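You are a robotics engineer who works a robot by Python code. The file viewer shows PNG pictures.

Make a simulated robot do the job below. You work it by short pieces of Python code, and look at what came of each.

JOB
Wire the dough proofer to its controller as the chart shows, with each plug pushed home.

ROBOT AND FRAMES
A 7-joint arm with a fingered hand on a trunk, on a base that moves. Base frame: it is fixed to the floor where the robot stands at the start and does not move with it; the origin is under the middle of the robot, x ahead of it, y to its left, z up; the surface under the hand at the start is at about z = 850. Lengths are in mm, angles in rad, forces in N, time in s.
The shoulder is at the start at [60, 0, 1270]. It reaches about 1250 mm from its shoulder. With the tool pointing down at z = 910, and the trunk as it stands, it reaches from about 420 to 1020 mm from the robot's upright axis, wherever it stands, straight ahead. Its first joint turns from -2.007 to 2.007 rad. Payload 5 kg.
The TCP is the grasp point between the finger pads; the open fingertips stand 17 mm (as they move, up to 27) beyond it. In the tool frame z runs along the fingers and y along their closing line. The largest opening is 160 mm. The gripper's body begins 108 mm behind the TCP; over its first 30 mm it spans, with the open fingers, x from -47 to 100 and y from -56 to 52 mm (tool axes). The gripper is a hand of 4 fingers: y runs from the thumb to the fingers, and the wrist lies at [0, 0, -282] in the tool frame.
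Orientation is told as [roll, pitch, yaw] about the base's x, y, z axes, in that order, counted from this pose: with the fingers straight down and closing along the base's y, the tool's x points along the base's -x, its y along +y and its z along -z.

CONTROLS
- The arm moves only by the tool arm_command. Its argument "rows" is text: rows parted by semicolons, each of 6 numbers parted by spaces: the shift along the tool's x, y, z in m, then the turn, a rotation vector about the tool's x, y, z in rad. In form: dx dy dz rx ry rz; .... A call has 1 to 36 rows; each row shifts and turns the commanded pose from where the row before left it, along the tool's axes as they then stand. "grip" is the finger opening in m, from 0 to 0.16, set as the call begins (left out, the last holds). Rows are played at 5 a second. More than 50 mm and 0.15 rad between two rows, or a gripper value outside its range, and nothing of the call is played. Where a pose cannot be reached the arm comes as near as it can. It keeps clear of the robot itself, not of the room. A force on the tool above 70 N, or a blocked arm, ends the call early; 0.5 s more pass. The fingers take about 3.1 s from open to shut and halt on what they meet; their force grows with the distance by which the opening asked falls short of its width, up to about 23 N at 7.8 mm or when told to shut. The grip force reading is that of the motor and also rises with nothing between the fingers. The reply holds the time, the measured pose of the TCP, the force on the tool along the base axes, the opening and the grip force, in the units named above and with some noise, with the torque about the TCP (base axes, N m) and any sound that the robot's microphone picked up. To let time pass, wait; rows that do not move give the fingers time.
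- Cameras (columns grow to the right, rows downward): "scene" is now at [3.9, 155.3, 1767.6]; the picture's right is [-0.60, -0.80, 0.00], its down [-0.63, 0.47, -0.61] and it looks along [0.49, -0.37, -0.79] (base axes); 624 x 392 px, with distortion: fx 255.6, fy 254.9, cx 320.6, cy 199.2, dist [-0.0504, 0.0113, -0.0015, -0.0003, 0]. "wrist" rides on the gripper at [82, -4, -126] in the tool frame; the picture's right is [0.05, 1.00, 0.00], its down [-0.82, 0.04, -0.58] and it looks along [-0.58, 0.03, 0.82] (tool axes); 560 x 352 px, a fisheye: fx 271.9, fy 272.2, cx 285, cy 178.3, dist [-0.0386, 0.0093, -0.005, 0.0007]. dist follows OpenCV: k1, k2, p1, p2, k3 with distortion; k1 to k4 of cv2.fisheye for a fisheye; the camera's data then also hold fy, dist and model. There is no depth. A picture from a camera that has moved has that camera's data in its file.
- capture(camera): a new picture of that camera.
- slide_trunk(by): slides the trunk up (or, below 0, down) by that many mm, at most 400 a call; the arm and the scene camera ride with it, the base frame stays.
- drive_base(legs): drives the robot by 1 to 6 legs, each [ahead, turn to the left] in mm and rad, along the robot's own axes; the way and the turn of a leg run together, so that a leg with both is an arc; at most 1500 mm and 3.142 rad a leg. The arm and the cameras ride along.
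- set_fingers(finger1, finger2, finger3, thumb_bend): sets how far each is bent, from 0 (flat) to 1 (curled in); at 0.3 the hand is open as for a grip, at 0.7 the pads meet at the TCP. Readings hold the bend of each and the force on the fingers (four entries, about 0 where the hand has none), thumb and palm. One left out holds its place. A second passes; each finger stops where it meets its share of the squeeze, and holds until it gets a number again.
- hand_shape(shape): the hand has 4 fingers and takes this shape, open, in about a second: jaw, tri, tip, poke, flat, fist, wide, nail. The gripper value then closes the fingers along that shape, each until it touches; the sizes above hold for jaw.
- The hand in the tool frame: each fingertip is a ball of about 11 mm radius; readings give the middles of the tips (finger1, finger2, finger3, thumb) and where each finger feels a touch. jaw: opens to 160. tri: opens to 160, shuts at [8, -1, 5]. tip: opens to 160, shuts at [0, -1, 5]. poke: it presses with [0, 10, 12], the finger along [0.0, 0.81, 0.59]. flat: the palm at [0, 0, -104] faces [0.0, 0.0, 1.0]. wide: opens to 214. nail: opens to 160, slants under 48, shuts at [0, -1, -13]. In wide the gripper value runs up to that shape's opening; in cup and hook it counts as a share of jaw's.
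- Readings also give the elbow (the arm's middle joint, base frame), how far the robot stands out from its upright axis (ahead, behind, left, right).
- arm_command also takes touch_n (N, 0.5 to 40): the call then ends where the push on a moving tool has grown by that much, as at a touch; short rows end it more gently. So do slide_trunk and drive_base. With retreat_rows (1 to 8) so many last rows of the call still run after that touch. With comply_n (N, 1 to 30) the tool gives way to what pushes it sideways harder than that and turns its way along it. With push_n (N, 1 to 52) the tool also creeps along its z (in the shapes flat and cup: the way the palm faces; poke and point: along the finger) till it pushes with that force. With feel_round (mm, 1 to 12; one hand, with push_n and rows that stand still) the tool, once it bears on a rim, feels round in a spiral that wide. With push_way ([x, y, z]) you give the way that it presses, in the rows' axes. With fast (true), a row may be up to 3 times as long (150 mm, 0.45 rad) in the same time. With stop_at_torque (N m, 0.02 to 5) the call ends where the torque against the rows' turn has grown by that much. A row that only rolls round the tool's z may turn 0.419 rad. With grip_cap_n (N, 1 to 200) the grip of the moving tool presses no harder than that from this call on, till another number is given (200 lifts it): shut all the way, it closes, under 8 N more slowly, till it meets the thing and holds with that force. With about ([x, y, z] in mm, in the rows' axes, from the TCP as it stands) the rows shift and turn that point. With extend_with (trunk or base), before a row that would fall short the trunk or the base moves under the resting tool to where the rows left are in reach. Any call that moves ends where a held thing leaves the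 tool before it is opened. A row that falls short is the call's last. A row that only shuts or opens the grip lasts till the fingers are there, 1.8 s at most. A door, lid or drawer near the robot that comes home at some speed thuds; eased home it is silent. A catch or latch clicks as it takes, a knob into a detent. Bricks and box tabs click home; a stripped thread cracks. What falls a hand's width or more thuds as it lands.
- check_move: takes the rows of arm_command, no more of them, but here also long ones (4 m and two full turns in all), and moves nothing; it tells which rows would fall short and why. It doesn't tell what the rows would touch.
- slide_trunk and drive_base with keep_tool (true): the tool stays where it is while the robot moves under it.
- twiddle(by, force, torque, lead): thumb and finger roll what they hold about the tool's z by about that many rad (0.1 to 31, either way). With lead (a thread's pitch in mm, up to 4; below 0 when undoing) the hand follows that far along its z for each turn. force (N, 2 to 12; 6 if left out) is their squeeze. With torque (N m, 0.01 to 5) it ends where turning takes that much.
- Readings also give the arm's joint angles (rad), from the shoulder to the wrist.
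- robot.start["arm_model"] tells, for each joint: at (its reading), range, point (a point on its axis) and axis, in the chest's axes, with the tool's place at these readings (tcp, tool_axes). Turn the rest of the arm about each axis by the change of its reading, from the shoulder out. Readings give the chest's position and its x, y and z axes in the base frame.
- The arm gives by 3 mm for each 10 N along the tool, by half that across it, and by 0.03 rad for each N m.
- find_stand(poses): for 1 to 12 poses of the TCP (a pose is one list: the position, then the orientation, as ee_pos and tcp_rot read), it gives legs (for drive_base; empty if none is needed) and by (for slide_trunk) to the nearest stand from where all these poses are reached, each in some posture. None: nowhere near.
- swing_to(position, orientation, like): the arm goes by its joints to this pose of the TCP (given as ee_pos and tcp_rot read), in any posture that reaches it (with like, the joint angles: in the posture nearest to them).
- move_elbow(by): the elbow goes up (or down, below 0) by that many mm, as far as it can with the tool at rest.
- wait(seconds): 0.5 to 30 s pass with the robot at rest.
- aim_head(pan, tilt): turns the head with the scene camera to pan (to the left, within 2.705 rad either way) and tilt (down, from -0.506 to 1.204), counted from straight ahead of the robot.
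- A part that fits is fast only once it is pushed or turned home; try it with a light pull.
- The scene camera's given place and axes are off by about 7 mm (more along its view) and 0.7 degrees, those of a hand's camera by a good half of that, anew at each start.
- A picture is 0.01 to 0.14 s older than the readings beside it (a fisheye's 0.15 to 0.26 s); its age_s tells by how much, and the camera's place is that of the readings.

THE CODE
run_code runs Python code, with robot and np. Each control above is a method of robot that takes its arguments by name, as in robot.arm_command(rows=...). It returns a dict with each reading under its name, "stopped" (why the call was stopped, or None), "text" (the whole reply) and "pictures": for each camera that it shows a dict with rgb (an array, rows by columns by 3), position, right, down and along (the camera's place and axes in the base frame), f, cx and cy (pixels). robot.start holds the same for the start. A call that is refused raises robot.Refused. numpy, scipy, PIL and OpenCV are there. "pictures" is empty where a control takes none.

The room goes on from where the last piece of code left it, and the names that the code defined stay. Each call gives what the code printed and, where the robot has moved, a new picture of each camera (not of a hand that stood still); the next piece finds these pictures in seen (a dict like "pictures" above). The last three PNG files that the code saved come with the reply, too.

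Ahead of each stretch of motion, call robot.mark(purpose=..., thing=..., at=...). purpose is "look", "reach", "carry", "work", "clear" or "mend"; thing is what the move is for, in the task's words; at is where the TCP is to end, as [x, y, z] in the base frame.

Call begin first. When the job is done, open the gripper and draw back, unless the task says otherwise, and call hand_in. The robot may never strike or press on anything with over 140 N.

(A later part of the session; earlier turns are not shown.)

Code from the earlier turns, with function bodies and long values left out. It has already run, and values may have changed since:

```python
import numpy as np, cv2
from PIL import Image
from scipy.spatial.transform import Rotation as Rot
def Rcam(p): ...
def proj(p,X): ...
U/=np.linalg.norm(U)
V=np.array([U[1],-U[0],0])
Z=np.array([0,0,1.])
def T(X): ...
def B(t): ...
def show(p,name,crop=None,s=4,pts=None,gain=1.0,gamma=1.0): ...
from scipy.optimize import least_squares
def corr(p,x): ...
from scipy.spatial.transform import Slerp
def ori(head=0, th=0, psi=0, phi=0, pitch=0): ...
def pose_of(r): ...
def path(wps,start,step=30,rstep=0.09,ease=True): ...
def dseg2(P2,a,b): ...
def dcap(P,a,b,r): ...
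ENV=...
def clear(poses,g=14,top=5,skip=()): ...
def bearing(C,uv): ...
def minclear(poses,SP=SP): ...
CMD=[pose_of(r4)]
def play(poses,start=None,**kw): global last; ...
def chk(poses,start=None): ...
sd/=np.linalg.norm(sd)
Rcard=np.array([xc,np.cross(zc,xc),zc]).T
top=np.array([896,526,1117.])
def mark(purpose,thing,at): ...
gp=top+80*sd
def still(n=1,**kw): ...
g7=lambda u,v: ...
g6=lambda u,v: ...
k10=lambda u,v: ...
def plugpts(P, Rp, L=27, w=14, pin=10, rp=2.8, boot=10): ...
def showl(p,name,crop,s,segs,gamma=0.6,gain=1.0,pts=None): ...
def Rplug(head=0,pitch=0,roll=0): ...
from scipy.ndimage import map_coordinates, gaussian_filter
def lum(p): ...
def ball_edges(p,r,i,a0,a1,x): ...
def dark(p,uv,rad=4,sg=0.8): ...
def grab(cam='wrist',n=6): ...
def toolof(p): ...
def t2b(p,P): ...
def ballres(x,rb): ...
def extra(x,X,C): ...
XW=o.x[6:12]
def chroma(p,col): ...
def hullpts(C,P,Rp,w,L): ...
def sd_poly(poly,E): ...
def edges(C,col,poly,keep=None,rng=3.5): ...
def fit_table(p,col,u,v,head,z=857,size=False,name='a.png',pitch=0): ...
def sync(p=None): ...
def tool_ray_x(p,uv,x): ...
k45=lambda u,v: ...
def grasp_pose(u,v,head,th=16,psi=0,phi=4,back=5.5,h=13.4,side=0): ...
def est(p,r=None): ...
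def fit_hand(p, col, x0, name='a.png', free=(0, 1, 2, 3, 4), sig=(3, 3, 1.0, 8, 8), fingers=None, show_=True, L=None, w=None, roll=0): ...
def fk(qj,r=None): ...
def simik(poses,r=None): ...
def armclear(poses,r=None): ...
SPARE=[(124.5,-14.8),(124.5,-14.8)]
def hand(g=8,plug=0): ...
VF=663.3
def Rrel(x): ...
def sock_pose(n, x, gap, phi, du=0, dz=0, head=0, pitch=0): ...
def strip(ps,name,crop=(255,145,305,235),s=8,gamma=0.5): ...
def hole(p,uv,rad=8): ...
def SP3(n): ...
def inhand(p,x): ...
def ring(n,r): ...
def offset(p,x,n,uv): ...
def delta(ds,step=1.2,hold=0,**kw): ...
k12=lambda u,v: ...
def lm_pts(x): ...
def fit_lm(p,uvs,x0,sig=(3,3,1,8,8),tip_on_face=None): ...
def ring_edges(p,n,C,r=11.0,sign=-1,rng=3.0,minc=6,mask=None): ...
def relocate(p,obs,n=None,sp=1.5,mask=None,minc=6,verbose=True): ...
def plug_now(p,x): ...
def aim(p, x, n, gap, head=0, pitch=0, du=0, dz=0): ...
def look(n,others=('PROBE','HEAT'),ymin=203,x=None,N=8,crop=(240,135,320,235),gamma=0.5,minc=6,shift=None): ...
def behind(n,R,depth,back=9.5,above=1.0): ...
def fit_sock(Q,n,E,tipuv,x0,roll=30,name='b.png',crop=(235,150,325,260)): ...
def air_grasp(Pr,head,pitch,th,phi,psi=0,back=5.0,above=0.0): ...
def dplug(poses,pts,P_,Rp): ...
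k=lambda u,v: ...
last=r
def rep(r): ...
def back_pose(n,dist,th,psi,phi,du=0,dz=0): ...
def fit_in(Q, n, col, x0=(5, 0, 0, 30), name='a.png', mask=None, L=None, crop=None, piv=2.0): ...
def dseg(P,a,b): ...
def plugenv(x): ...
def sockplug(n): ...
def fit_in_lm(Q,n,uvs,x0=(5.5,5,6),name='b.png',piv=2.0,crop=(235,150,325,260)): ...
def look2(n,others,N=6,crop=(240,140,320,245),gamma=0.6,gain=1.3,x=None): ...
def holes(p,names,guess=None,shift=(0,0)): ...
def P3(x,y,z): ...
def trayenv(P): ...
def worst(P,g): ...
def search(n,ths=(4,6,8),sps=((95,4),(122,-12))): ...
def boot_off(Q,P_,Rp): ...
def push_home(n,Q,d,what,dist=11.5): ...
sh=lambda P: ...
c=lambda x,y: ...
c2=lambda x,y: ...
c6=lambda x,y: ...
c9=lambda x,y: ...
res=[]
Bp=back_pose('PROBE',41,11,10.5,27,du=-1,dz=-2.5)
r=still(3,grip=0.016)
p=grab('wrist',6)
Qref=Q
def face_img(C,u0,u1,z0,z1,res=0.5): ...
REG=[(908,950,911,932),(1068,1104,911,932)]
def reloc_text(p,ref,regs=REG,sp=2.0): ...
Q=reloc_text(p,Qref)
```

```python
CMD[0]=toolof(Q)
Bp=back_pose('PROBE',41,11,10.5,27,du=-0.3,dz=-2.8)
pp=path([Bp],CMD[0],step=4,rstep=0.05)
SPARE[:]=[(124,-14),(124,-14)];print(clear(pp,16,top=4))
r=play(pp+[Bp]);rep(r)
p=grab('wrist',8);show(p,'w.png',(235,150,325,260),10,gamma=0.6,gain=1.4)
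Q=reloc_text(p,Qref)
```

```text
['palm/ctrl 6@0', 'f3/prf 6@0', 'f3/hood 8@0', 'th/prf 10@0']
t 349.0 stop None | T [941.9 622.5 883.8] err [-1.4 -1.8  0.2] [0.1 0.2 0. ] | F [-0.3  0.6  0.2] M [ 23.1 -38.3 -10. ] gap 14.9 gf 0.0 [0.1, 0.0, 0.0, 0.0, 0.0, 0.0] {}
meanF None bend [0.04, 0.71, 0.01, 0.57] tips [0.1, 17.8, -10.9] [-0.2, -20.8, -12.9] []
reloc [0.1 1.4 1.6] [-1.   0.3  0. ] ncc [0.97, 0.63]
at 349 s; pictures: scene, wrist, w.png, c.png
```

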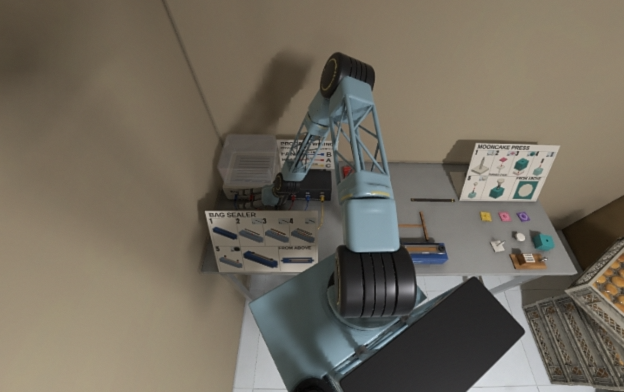

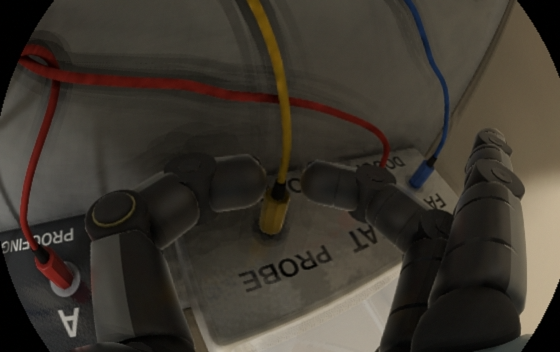

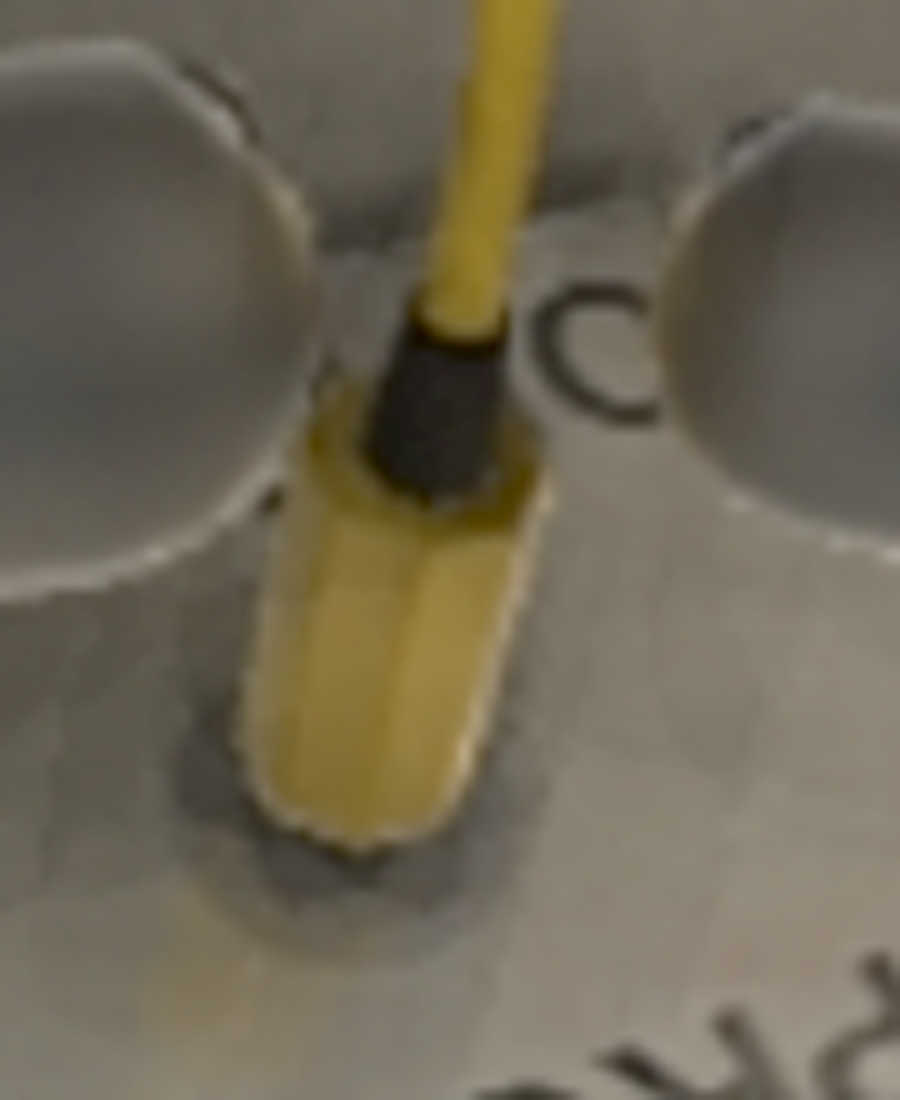

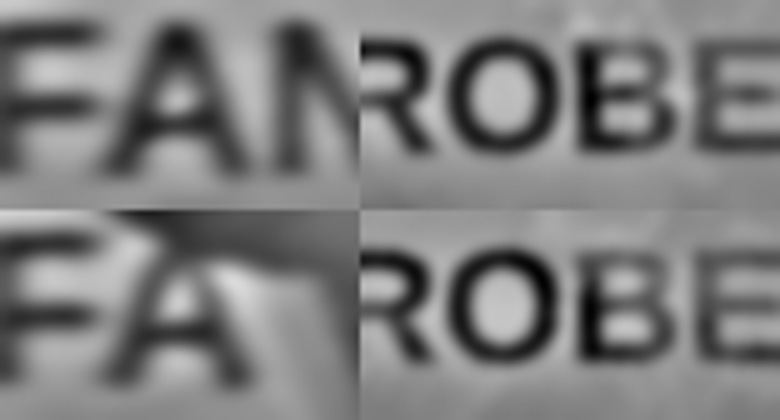

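```python
xi,P_,Rp=fit_in_lm(Q,'PROBE',[c2(427,498),c2(418,536),c2(356,846),c2(460,345)])
d=boot_off(Q,P_,Rp)
```

```text
gap,head,pitch [4.5, 0.14, 6.21] +- [0.9 0.9 1.2] res [-0.2  0.1  0.4  0.4 -0.7 -0.3 -0.  -0.4]
rear [935.4 633.3 893.1] boot in tool [ -1.8  -2.6 -11.4] move [ 0.9  1.1 -1.2]
at 349 s; pictures: b.png
```

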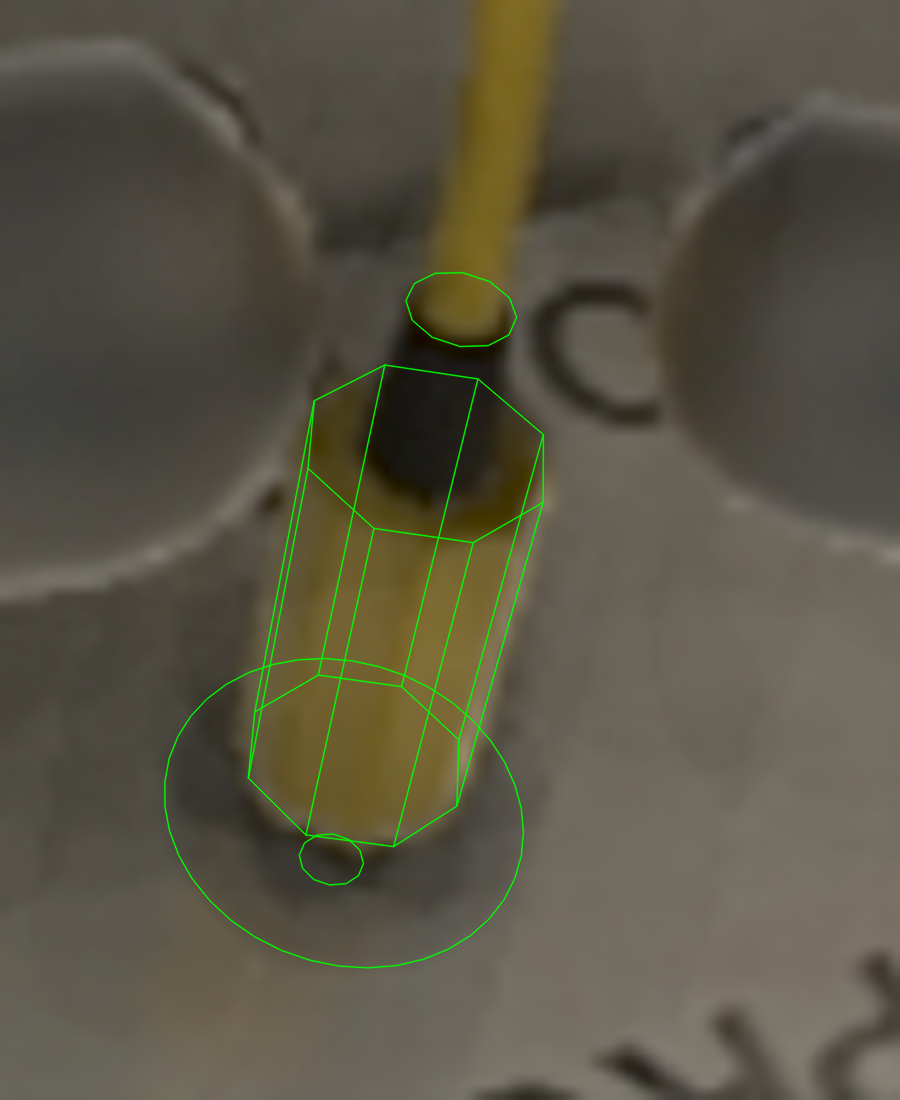

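```python
r=push_home('PROBE',Q,d-[0,0.5,0],'yellow plug home in socket PROBE')
```

```text
t 350.6 stop None | T [943.9 621.5 882.2] err [-0.1 -3.8  0.2] [0.  0.1 0. ] | F [-0.2 -1.8  0.6] M [-40.  49. -30.] gap 0.0 gf 23.4 [0.0, 14.7, 0.0, 0.0, 15.5, 0.0] {'touch': [None, [-2.0, 2.2, -11.1], None, [-1.6, -4.2, -12.4]]}
meanF [-0.2 -0.6  0.2] bend [0.14, 0.75, 0.14, 0.86] tips [-0.1, 8.9, -12.0] [-0.2, -12.8, -13.7] []
[934.9 623.3 892.2] [0.6 0.  4.4]
t 353.1 stop None | T [942.8 627.9 885.2] err [-1.8 -8.8 -1.2] [ 0.3 -0.2  0. ] | F [ -1.1 -13.9  -2.6] M [-114.3   25.  -140. ] gap 0.0 gf 22.8 [0.0, 18.3, 0.1, 0.0, 20.1, 0.1] {'touch': [None, [-0.5, 1.7, -11.3], None, [-2.0, -4.7, -12.0]]}
meanF [ -1.2 -13.7  -1.8] bend [0.27, 0.75, 0.26, 0.86] tips [-0.1, 8.9, -12.0] [-0.2, -12.8, -13.7] ['heard: snap']
at 353 s; pictures: scene, wrist, w.png
```

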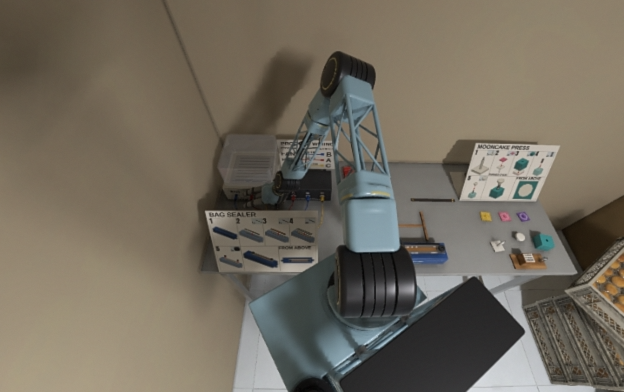

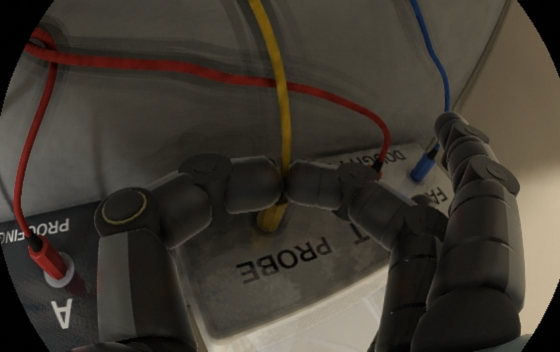

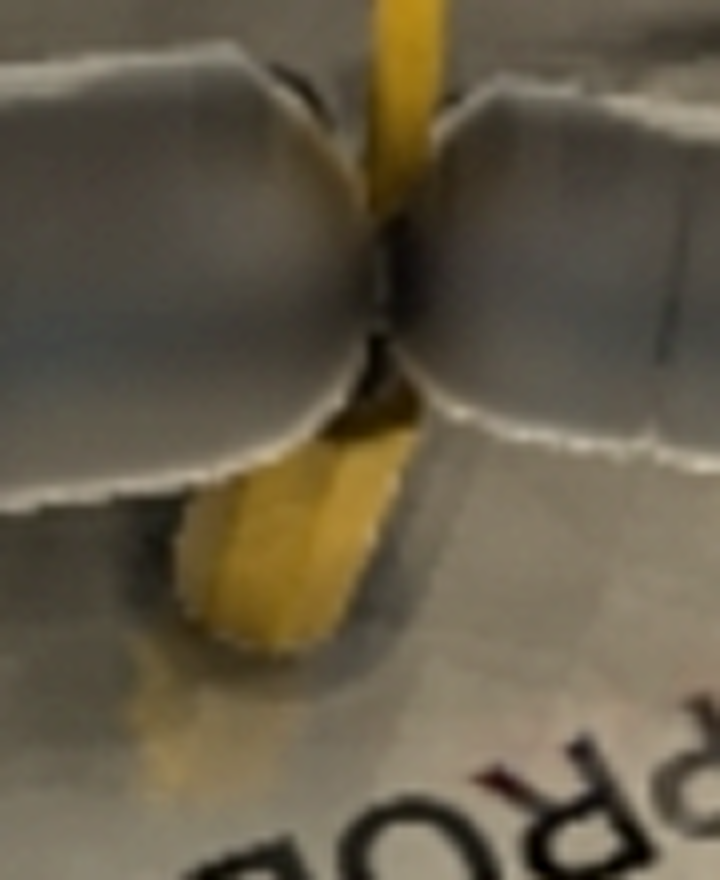

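```python
mark('work','light pull on the yellow plug in PROBE',T(CMD[0][0])+[-0.6,-9,-0.8])
r=delta([[-0.6,-9,-0.8]],step=2.2,hold=3,touch_n=20.5);rep(r)
p=grab('wrist',6);show(p,'w.png',(235,150,325,260),8,gamma=0.9,gain=2.2)
```

```text
t 354.9 stop None | T [942.6 628.1 885. ] err [-1.4  0.3 -0.6] [-0.   0.1 -0. ] | F [-0.4  3.1 -0.5] M [55.2 12.4 10. ] gap 0.0 gf 22.9 [0.0, 14.2, 0.0, 0.0, 15.7, 0.1] {'touch': [None, [-3.3, 0.4, -11.1], None, [-2.3, -3.8, -12.5]]}
meanF [0.3 2.7 0.2] bend [0.27, 0.75, 0.26, 0.86] tips [0.3, 8.5, -12.1] [-0.2, -12.8, -13.7] []
at 355 s; pictures: scene, wrist, w.png
```

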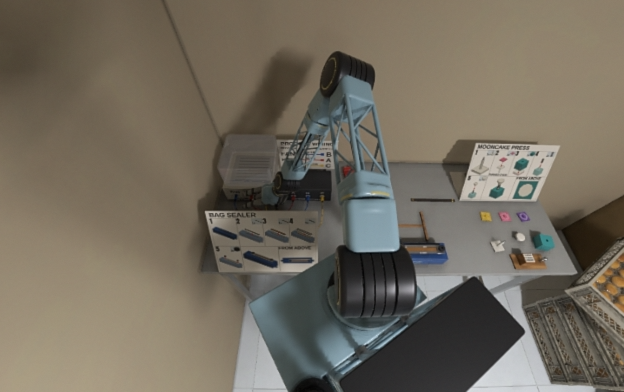

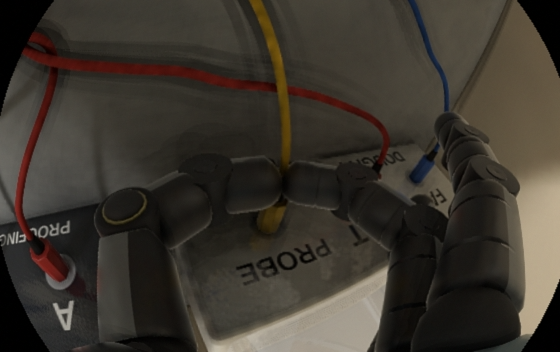

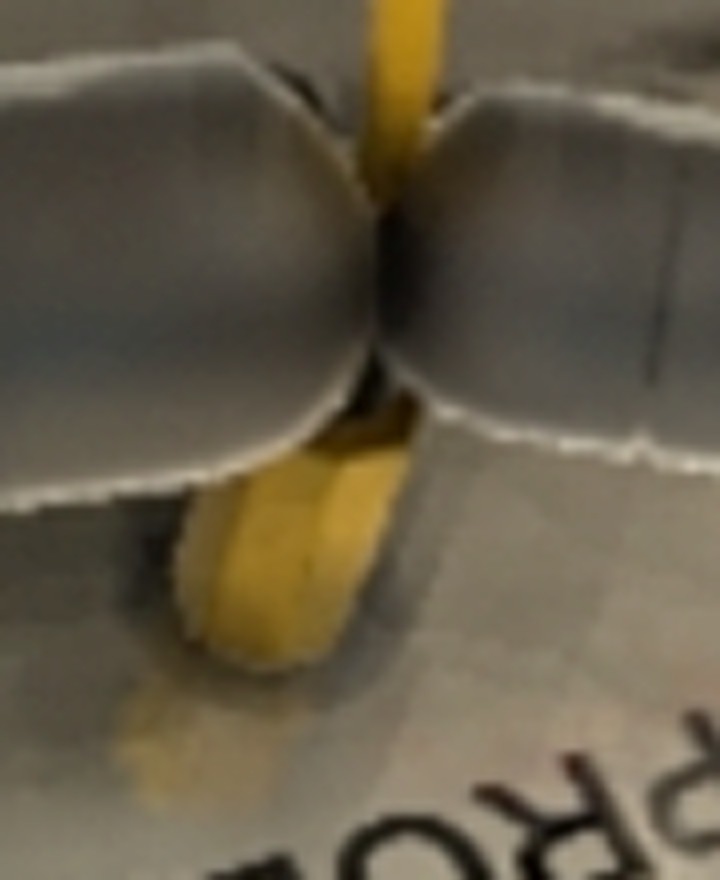

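```python
ENV['pP']=sockplug('PROBE')
q,R=CMD[0]
e=-32*R[:,2]+B([4,-3,0])
SPARE[:]=[(124,-14),(124,-14)]
pp=[(q+B([0,1.5,0]),R)]*3
pp+=path([(q+e,R)],pp[-1],step=10)
print(clear(pp[3:],19,top=5,skip=('pP',)))
mark('clear','yellow plug in PROBE',T(q+e))
r=play(pp,grip=0.019);rep(r)
p=grab('wrist',6);show(p,'w.png',(200,150,360,300),6,gamma=0.6,gain=1.3)
ps=grab('scene',6);show(ps,'s.png',(190,150,370,280),7,gamma=0.8)
print('Rcard axes in table frame',T(Rcard.T),top,sd,gp)
print({k:r[k] for k in ('joint angles',"joints allow a turn about the tool's z of")})
```

```text
['th/prf 16@0', 'th/ctrl 19@0', 'th/table 19@0', 'palm/ctrl 20@0', 'f3/prf 22@0']
t 357.0 stop None | T [931.1 615.8 913.9] err [-1.6 -3.   0.8] [-0.   0.1 -0. ] | F [ 0.3 -0.1  0. ] M [-12.9 -39.2   0. ] gap 19.2 gf 0.1 [0.0, 0.0, 0.0, 0.1, 0.0, 0.0] {}
meanF None bend [0.01, 0.71, 0.01, 0.56] tips [0.1, 20.8, -12.4] [0.4, -23.0, -13.6] []
Rcard axes in table frame [[-1.  -0.   0. ]
 [ 0.  -0.9  0.5]
 [-0.  -0.5 -0.9]] [ 896.  526. 1117.] [ 0.  -0.5 -0.9] [ 896.   486.1 1047.7]
{'joint angles': [0.548, 1.222, 0.45, 2.032, -0.143, -0.351, -1.447], "joints allow a turn about the tool's z of": [3.316, -3.491]}
at 357 s; pictures: scene, wrist, w.png, s.png
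```

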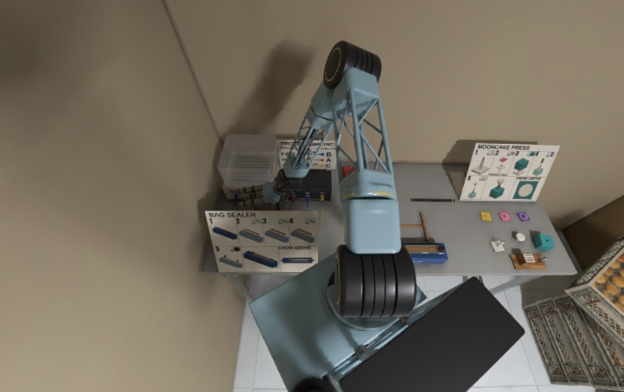

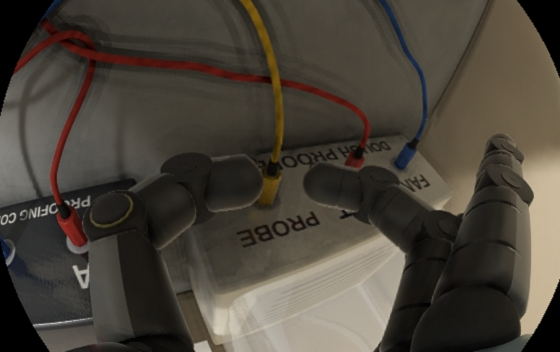

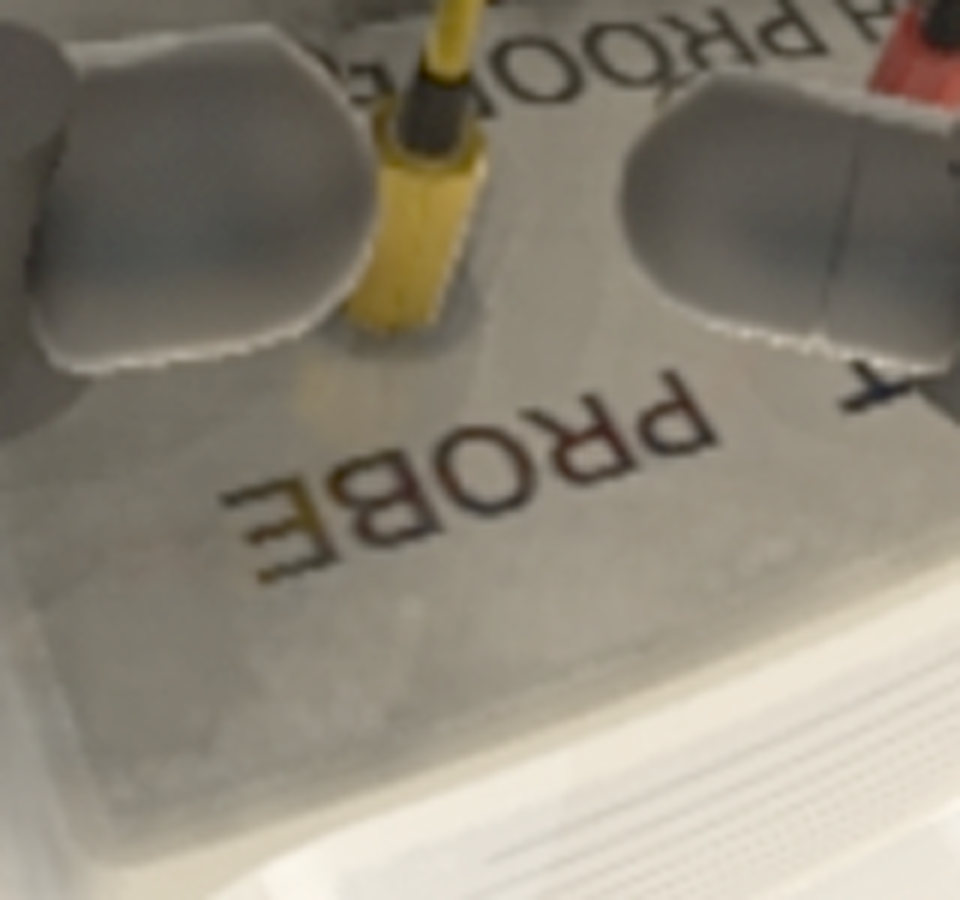

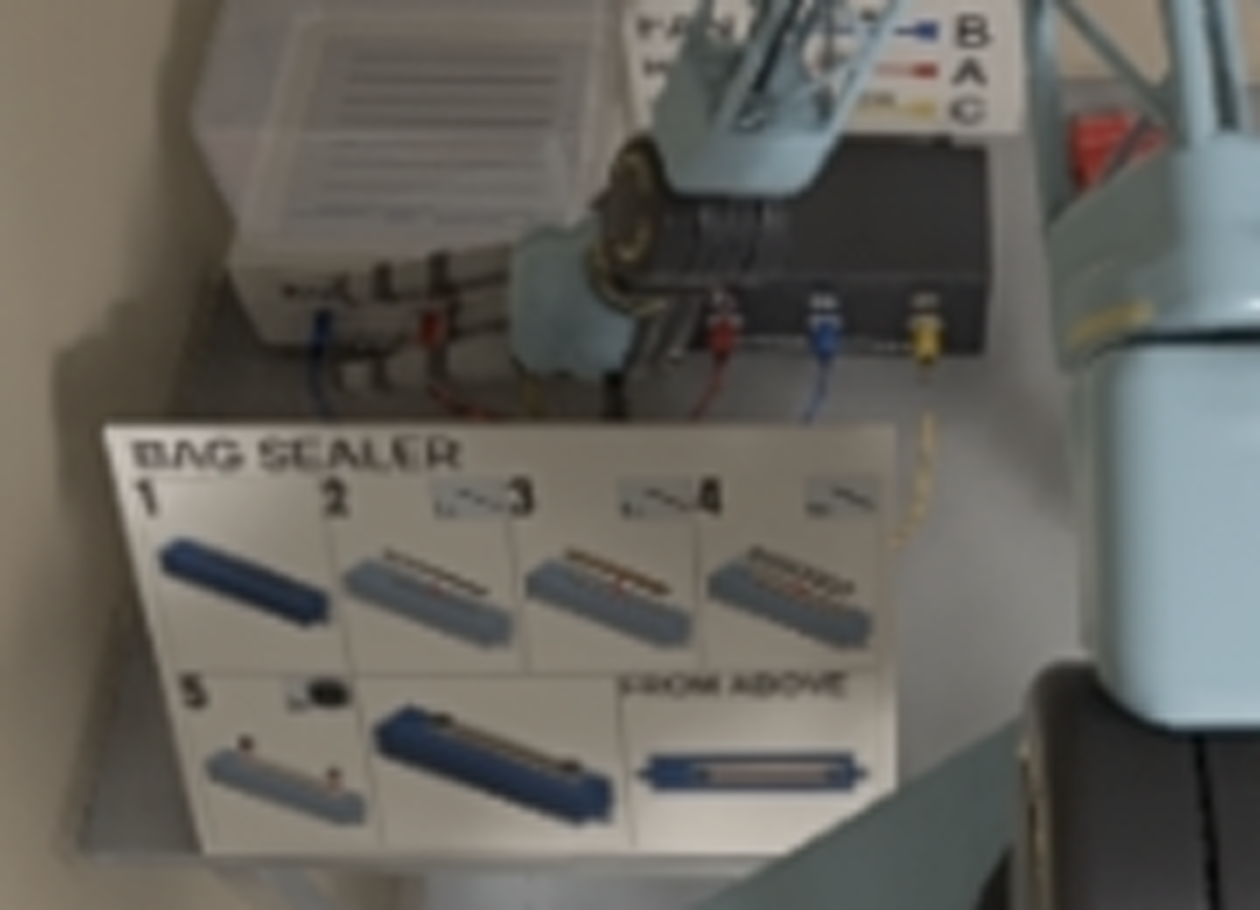

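```python
CMD[0]=pose_of(last)
R1=ori(25,-12,0,4)
sl=Slerp([0,1],Rot.from_matrix(np.array([CMD[0][1],R1])))
wps=[(B([905,606,975]),sl(0.2).as_matrix()),(B([870,585,1050]),sl(0.7).as_matrix()),(B([860,560,1110]),R1)]
pp=path(wps,CMD[0],step=32)
print(len(pp),clear(pp,20,top=6),armclear(pp));chk(pp)
sft=np.array([0,-80,0.])
Pa=(B(top+sft-62*sd),Rcard)
sl=Slerp([0,1],Rot.from_matrix(np.array([R1,Rcard])))
pp2=path([(B([875,525,1165]),sl(0.5).as_matrix()),Pa],pp[-1],step=32)
print(T(Pa[0]),len(pp2),clear(pp2,20,top=6),armclear(pp+pp2));chk(pp+pp2)
```

```text
11 ['f1/card 29@10', 'th/prf 30@0', 'th/ctrl 30@0', 'th/pP 33@0', 'f2/pP 36@0', 'th/pA 40@0'] ([('card', (62, 0)), ('hood', (109, 0)), ('chart', (152, 1))], [0.25, 0.74, 0.24, 2.01, -0.13, 0.62, -1.39], array([ 704.6,  453. , 1784.2]))
every row is in reach
fingertips at the last pose, as now bent (base frame): [[923.0, 552.0, 1138.0], [939.0, 446.0, 1122.0], [982.0, 547.0, 1126.0], [934.0, 404.0, 1122.0]]
[ 896.   476.9 1170.7] 15 ['f1/card 29@0', 'f3/card 61@2', 'f2/card 62@14', 'th/card 64@14', 'f1/rib2 111@0', 'th/hood 116@0'] ([('card', (62, 0)), ('hood', (109, 0)), ('chart', (152, 1))], [0.55, 0.81, 0.69, 1.98, -0.22, 0.94, -2.33], array([ 614.6,  493.1, 1760.7]))
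every row is in reach
fingertips at the last pose, as now bent (base frame): [[782.0, 531.0, 1244.0], [874.0, 509.0, 1190.0], [814.0, 582.0, 1245.0], [906.0, 488.0, 1171.0]]
at 357 s; pictures: scene, wrist
```

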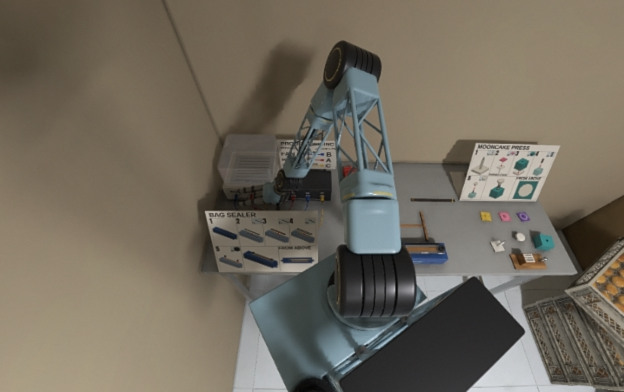

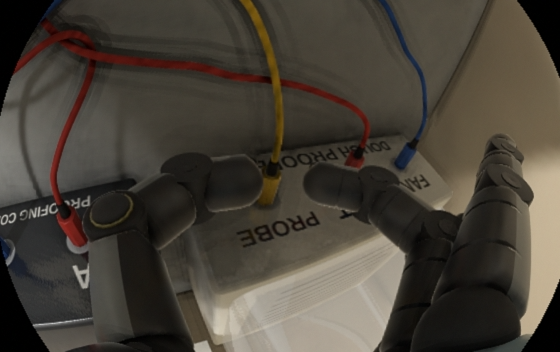

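```python
mark('reach','bag sealer card, to put it back',[860,560,1110])
r=play(pp);rep(r)
p=grab('wrist',8);Wl=p;show(p,'w.png',None,3,gamma=0.6,gain=1.2)
```

```text
t 359.7 stop None | T [ 861.3  561.4 1109.1] err [ 1.3  1.4 -0.9] [ 0.1 -0.1  0.3] | F [ 0.1 -0.2  0.4] M [-12.9 -39.2 -10. ] gap 19.3 gf 0.1 [0.1, 0.0, 0.0, 0.1, 0.0, 0.0] {}
meanF None bend [0.01, 0.71, 0.0, 0.56] tips [0.1, 20.8, -12.4] [-0.1, -21.7, -13.3] []
at 360 s; pictures: scene, wrist, w.png
```

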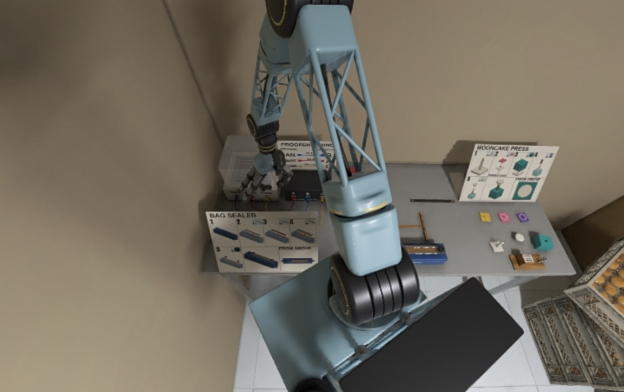

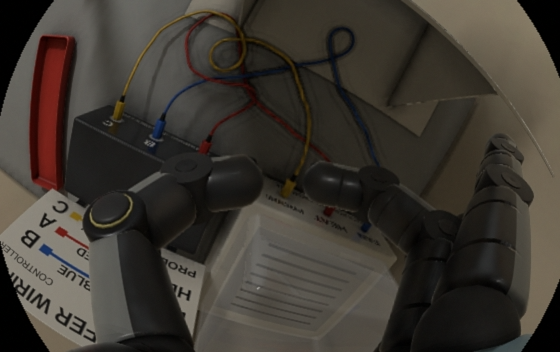

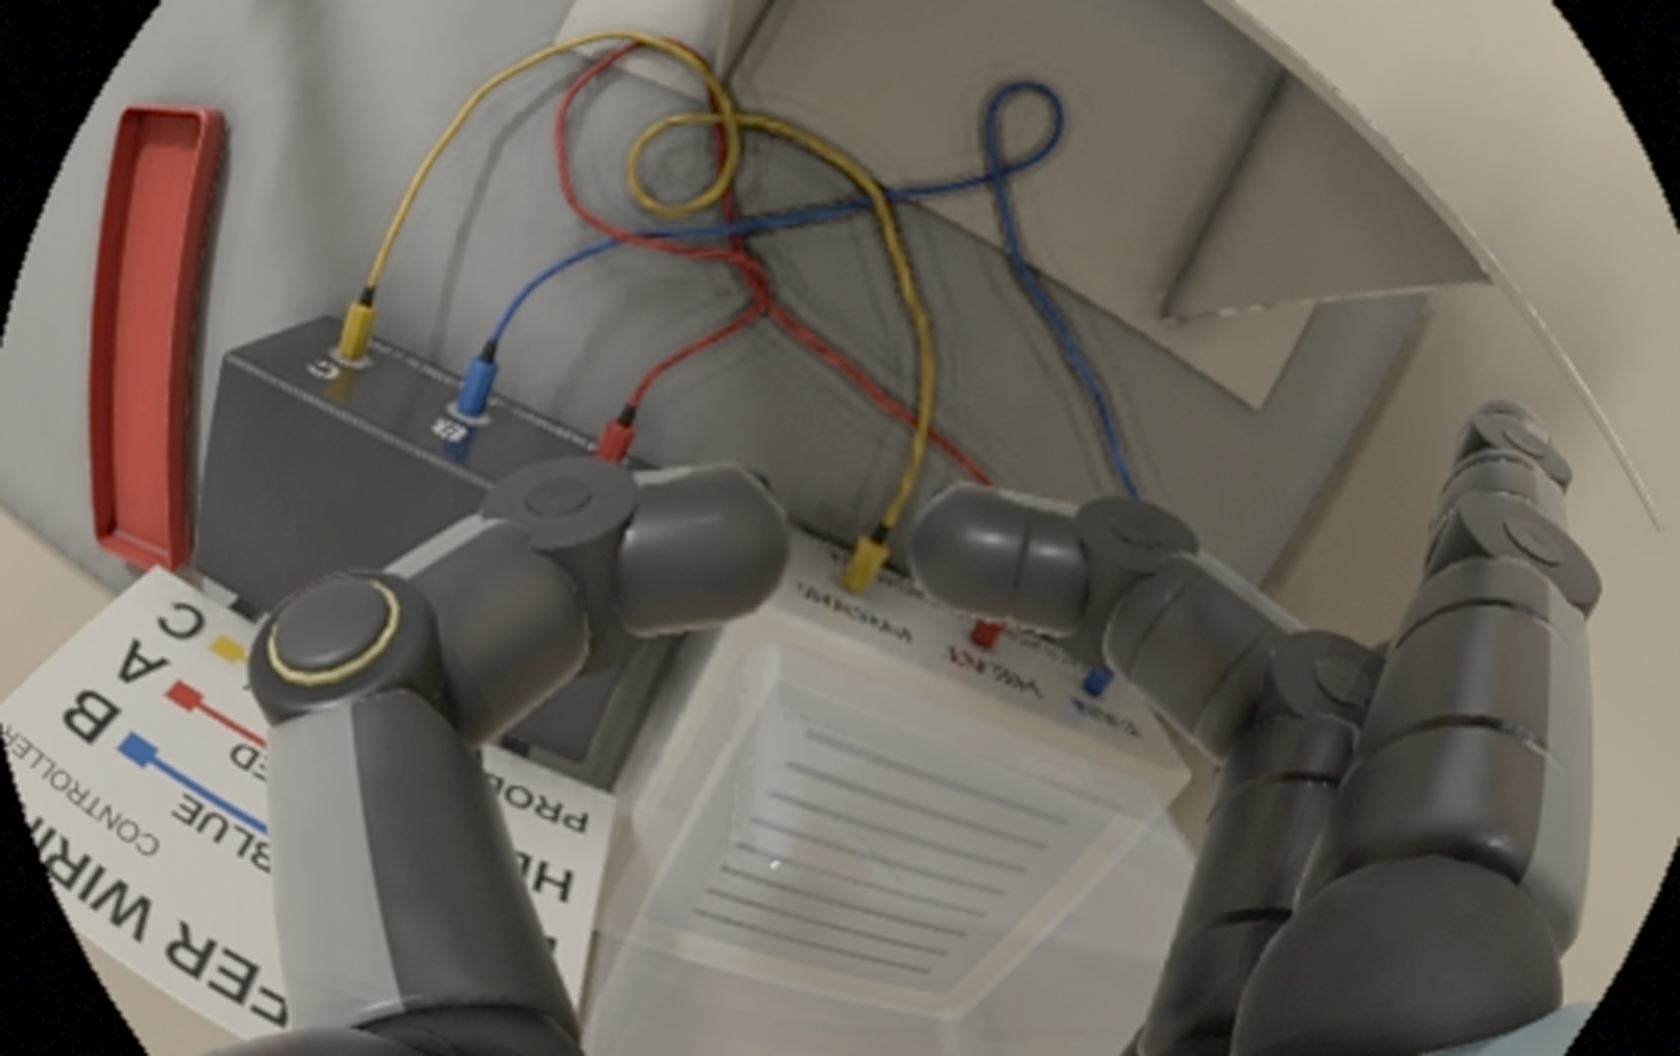

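```python
C=corr(Wl,XW)
uu,vv=np.meshgrid(np.arange(1200,560,-0.5),np.arange(720,330,-0.5));P=np.outer(uu.ravel(),U)+np.outer(vv.ravel(),V)+854*Z
q=proj(C,P).astype(np.float32);im=cv2.remap(C['rgb'],q[:,0].reshape(uu.shape),q[:,1].reshape(uu.shape),cv2.INTER_CUBIC)
im=(255*(np.clip(im*1.2,0,255)/255)**0.6).astype(np.uint8)
for v_ in (488,568,663): cv2.line(im,(0,int((720-v_)*2)),(im.shape[1],int((720-v_)*2)),(0,255,0),1)
for u_ in (685,896,1108): cv2.line(im,(int((1200-u_)*2),0),(int((1200-u_)*2),im.shape[0]),(0,255,0),1)
Image.fromarray(im).save('a.png')
print('robot axis',T(np.array([340,434,0.])))
CMD[0]=pose_of(last)
for th in (0,15,30,45):
    R2=ori(0,th,0,0)
    sl=Slerp([0,1],Rot.from_matrix(np.array([CMD[0][1],R2])))
    wps=[(B([868,525,1165]),sl(0.15).as_matrix()),(B([880,420,1180]),sl(0.45).as_matrix()),(B([890,315,1060]),sl(0.8).as_matrix()),(B([890,285,905]),R2),(B([890,385,895]),R2)]
    pp=path(wps,CMD[0],step=36)
    print(th,len(pp),clear(pp[:-5],20,top=4),armclear(pp));chk(pp)
```

```text
robot axis [548.5  55.4   0. ]
0 19 ['f3/card 12@13', 'f1/card 34@0', 'th/card 34@13', 'f2/card 35@13'] ([('card', (18, 18)), ('wallL', (135, 14)), ('chart', (235, 0))], [-0.28, 1.1, -0.0, 2.24, -0.01, -0.21, -0.72], array([ 929.3,  419. , 1636.7]))
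every row is in reach
fingertips at the last pose, as now bent (base frame): [[842.0, 667.0, 909.0], [812.0, 563.0, 907.0], [894.0, 636.0, 910.0], [789.0, 528.0, 909.0]]
15 19 ['f3/card 19@13', 'f1/card 34@0', 'th/card 37@13', 'f2/card 37@13'] ([('wallL', (57, 14)), ('card', (74, 18)), ('chart', (236, 0))], [-0.69, 1.17, -0.24, 2.32, 0.05, -0.44, -0.44], array([1032.5,  267.3, 1605.2]))
every row is in reach
fingertips at the last pose, as now bent (base frame): [[840.0, 668.0, 901.0], [809.0, 565.0, 907.0], [889.0, 638.0, 917.0], [786.0, 530.0, 909.0]]
30 19 ['f3/card 26@13', 'f1/card 33@0', 'f2/card 39@13', 'th/card 39@13'] ([('wallL', (34, 18)), ('card', (119, 18)), ('chart', (238, 0))], [-1.1, 1.33, -0.41, 2.33, 0.24, -0.53, -0.22], array([1077.4,   80.6, 1529.3]))
would fall short: row 8, 9, 10, 11, 12 (row 8: joint 4 at its end (1 is at the shoulder); short by 10.0 mm and 0.017 rad; another posture of the arm reaches the last pose; with extend_with the robot looks for a place from which the rows are in reach)
fingertips at the last pose, as now bent (base frame): [[840.0, 668.0, 892.0], [807.0, 566.0, 905.0], [884.0, 642.0, 923.0], [783.0, 531.0, 907.0]]
45 20 ['f1/card 32@0', 'f3/card 34@14', 'f2/card 40@14', 'th/card 40@14'] ([('wallL', (68, 19)), ('card', (147, 19)), ('chart', (239, 0))], [-1.46, 1.53, -0.51, 2.29, 0.56, -0.43, -0.14], array([1043.1,  -90.3, 1432.7]))
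would fall short: row 8, 9, 10, 11, 12, 13, 14, 15, 16 (row 8: joint 4 at its end (1 is at the shoulder); short by 16.0 mm and 0.035 rad; another posture of the arm reaches the last pose; with extend_with the robot looks for a place from which the rows are in reach)
fingertips at the last pose, as now bent (base frame): [[841.0, 668.0, 883.0], [805.0, 568.0, 903.0], [877.0, 646.0, 927.0], [781.0, 533.0, 905.0]]
at 360 s; pictures: scene, wrist, a.png
```

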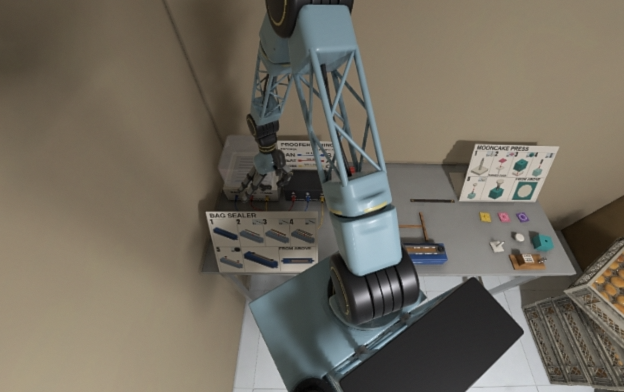

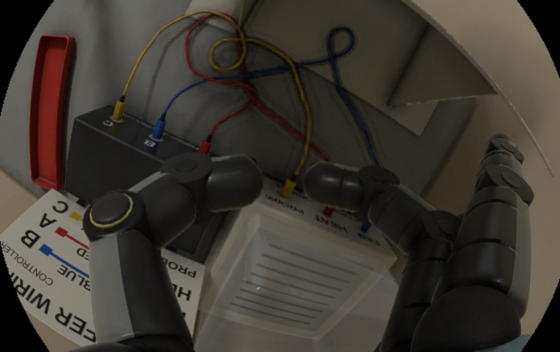

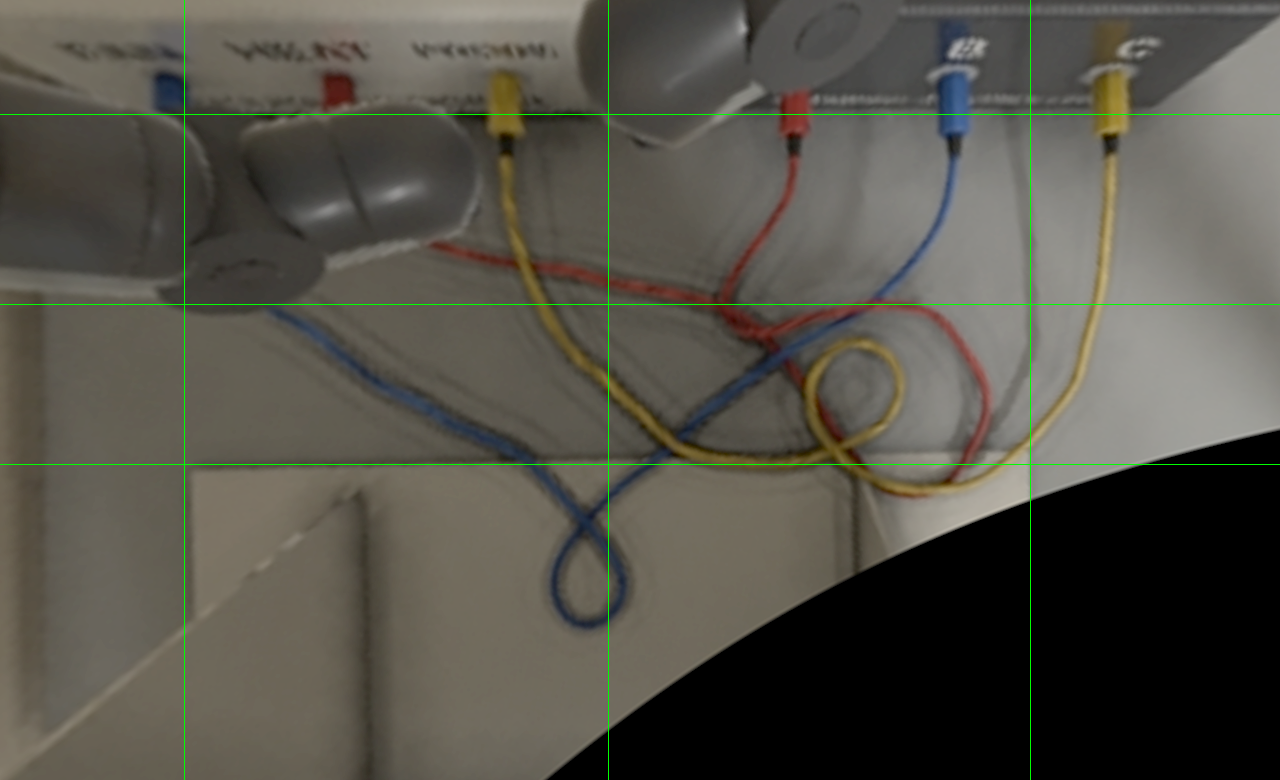

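```python
for th,u0 in ((8,868),(5,868),(8,880)):
    R2=ori(0,th,0,0)
    sl=Slerp([0,1],Rot.from_matrix(np.array([CMD[0][1],R2])))
    wps=[(B([862,532,1165]),sl(0.15).as_matrix()),(B([868,430,1190]),sl(0.5).as_matrix()),(B([872,325,1070]),sl(0.85).as_matrix()),(B([u0,268,935]),R2)]
    pp=path(wps,CMD[0],step=38)
    pp2=path([(B([u0,280,905]),R2),(B([u0,380,905]),R2)],pp[-1],step=20)
    print(th,u0,len(pp),clear(pp,20,top=4),armclear(pp),armclear(pp+pp2));chk(pp+pp2)
print(T(np.array([x[0] for x in pp])).round(0).tolist())
```

```text
8 868 15 ['f1/card 35@0', 'f3/card 35@14', 'f2/card 58@14', 'th/card 58@14'] ([('wallL', (92, 14)), ('card', (170, 14)), ('chart', (236, 0))], [-0.69, 1.07, -0.08, 2.49, 0.14, -0.48, -0.48], array([1019.1,  253.1, 1650.8])) ([('card', (58, 23)), ('wallL', (84, 16)), ('chart', (236, 0))], [-0.48, 1.11, -0.15, 2.34, -0.04, -0.39, -0.55], array([ 984.3,  347.6, 1632. ]))
every row is in reach
fingertips at the last pose, as now bent (base frame): [[825.0, 652.0, 914.0], [794.0, 548.0, 917.0], [875.0, 621.0, 924.0], [772.0, 513.0, 919.0]]
5 868 15 ['f3/card 34@14', 'f1/card 35@0', 'f2/card 57@14', 'th/card 57@14'] ([('wallL', (109, 14)), ('card', (158, 14)), ('chart', (236, 0))], [-0.6, 1.06, -0.03, 2.49, 0.13, -0.44, -0.54], array([1001.8,  291.6, 1656.1])) ([('card', (46, 23)), ('wallL', (102, 16)), ('chart', (236, 0))], [-0.39, 1.1, -0.09, 2.33, -0.04, -0.34, -0.61], array([ 960.6,  378.8, 1638.5]))
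every row is in reach
fingertips at the last pose, as now bent (base frame): [[825.0, 652.0, 916.0], [795.0, 548.0, 917.0], [876.0, 621.0, 922.0], [772.0, 512.0, 919.0]]
8 880 15 ['f1/card 35@0', 'f3/card 35@14', 'f2/card 58@14', 'th/card 58@14'] ([('wallL', (92, 14)), ('card', (170, 14)), ('chart', (236, 0))], [-0.71, 1.06, -0.08, 2.47, 0.15, -0.45, -0.47], array([1019.3,  246.4, 1655. ])) ([('card', (58, 23)), ('wallL', (84, 16)), ('chart', (236, 0))], [-0.5, 1.11, -0.14, 2.33, -0.03, -0.37, -0.55], array([ 986.6,  341.7, 1634.4]))
every row is in reach
fingertips at the last pose, as now bent (base frame): [[831.0, 662.0, 914.0], [801.0, 558.0, 917.0], [882.0, 631.0, 924.0], [778.0, 523.0, 919.0]]
[[861.0, 557.0, 1123.0], [862.0, 546.0, 1149.0], [862.0, 524.0, 1169.0], [864.0, 488.0, 1182.0], [867.0, 449.0, 1189.0], [869.0, 417.0, 1188.0], [869.0, 390.0, 1169.0], [870.0, 365.0, 1138.0], [871.0, 343.0, 1101.0], [872.0, 324.0, 1068.0], [874.0, 307.0, 1037.0], [875.0, 291.0, 1004.0], [878.0, 278.0, 969.0], [879.0, 271.0, 946.0], [880.0, 268.0, 935.0]]
at 360 s; pictures: scene, wrist
```

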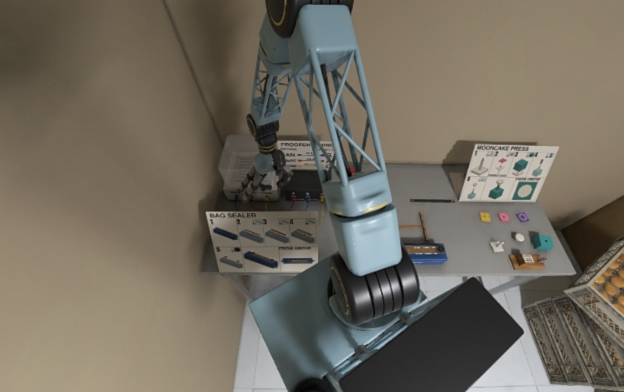

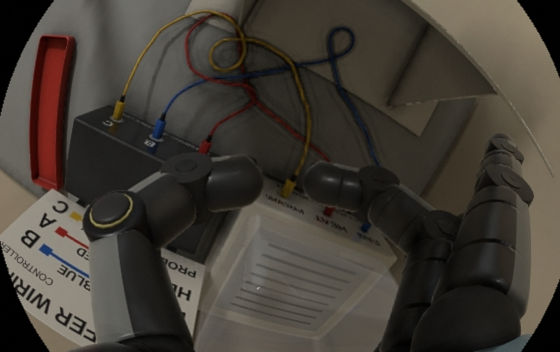

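```python
el=T(np.array(last['elbow']));print('elbow now',el,'predicted (704.6,453,1784)',last['joint angles'])
Sbefore=grab('scene',6)
assert np.linalg.norm(el-[704.6,453,1784])<60
th,u0=6,868
R2=ori(2,th,0,0)
sl=Slerp([0,1],Rot.from_matrix(np.array([CMD[0][1],R2])))
wps=[(B([862,535,1170]),sl(0.15).as_matrix()),(B([868,430,1200]),sl(0.5).as_matrix()),(B([872,322,1075]),sl(0.85).as_matrix()),(B([u0,266,930]),R2)]
pp=path(wps,CMD[0],step=36)
print(clear(pp,20,top=4),armclear(pp))
mark('reach','bag sealer card, low on its front, to slide it back',[u0,290,905])
r=play(pp,grip=0.10);rep(r);print(r['fingertips'],T(np.array(r['elbow'])))
p=grab('wrist',4);show(p,'w.png',None,2,gamma=0.7)
```

```text
elbow now [ 708.   458.5 1786.4] predicted (704.6,453,1784) [0.239, 0.75, 0.225, 1.998, -0.126, 0.616, -1.401]
['f1/card 36@0', 'f3/card 37@15', 'th/card 56@15', 'f2/card 57@15'] ([('wallL', (98, 15)), ('card', (161, 15)), ('chart', (235, 0))], [-0.65, 1.08, -0.06, 2.48, 0.1, -0.47, -0.52], array([1013.2,  273.3, 1647.8]))
t 363.3 stop None | T [867.6 265.1 928.4] err [-0.4 -0.9 -1.6] [-0.3 -0.2  0.1] | F [ 0.8 -0.5 -0.1] M [ -8.5   5.3 -10. ] gap 97.1 gf 0.2 [0.0, 0.0, 0.0, 0.0, 0.1, 0.0] {}
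meanF None bend [0.01, 0.45, 0.01, 0.46] tips [-0.3, 58.9, 6.3] [-0.3, -63.2, 3.7] []
[[29.9, 123.7, -13.2], [-0.3, 58.9, 6.3], [-29.8, 124.4, -15.1], [-0.3, -63.2, 3.7]] [1017.1  271.4 1645.5]
at 363 s; pictures: scene, wrist, w.png
```

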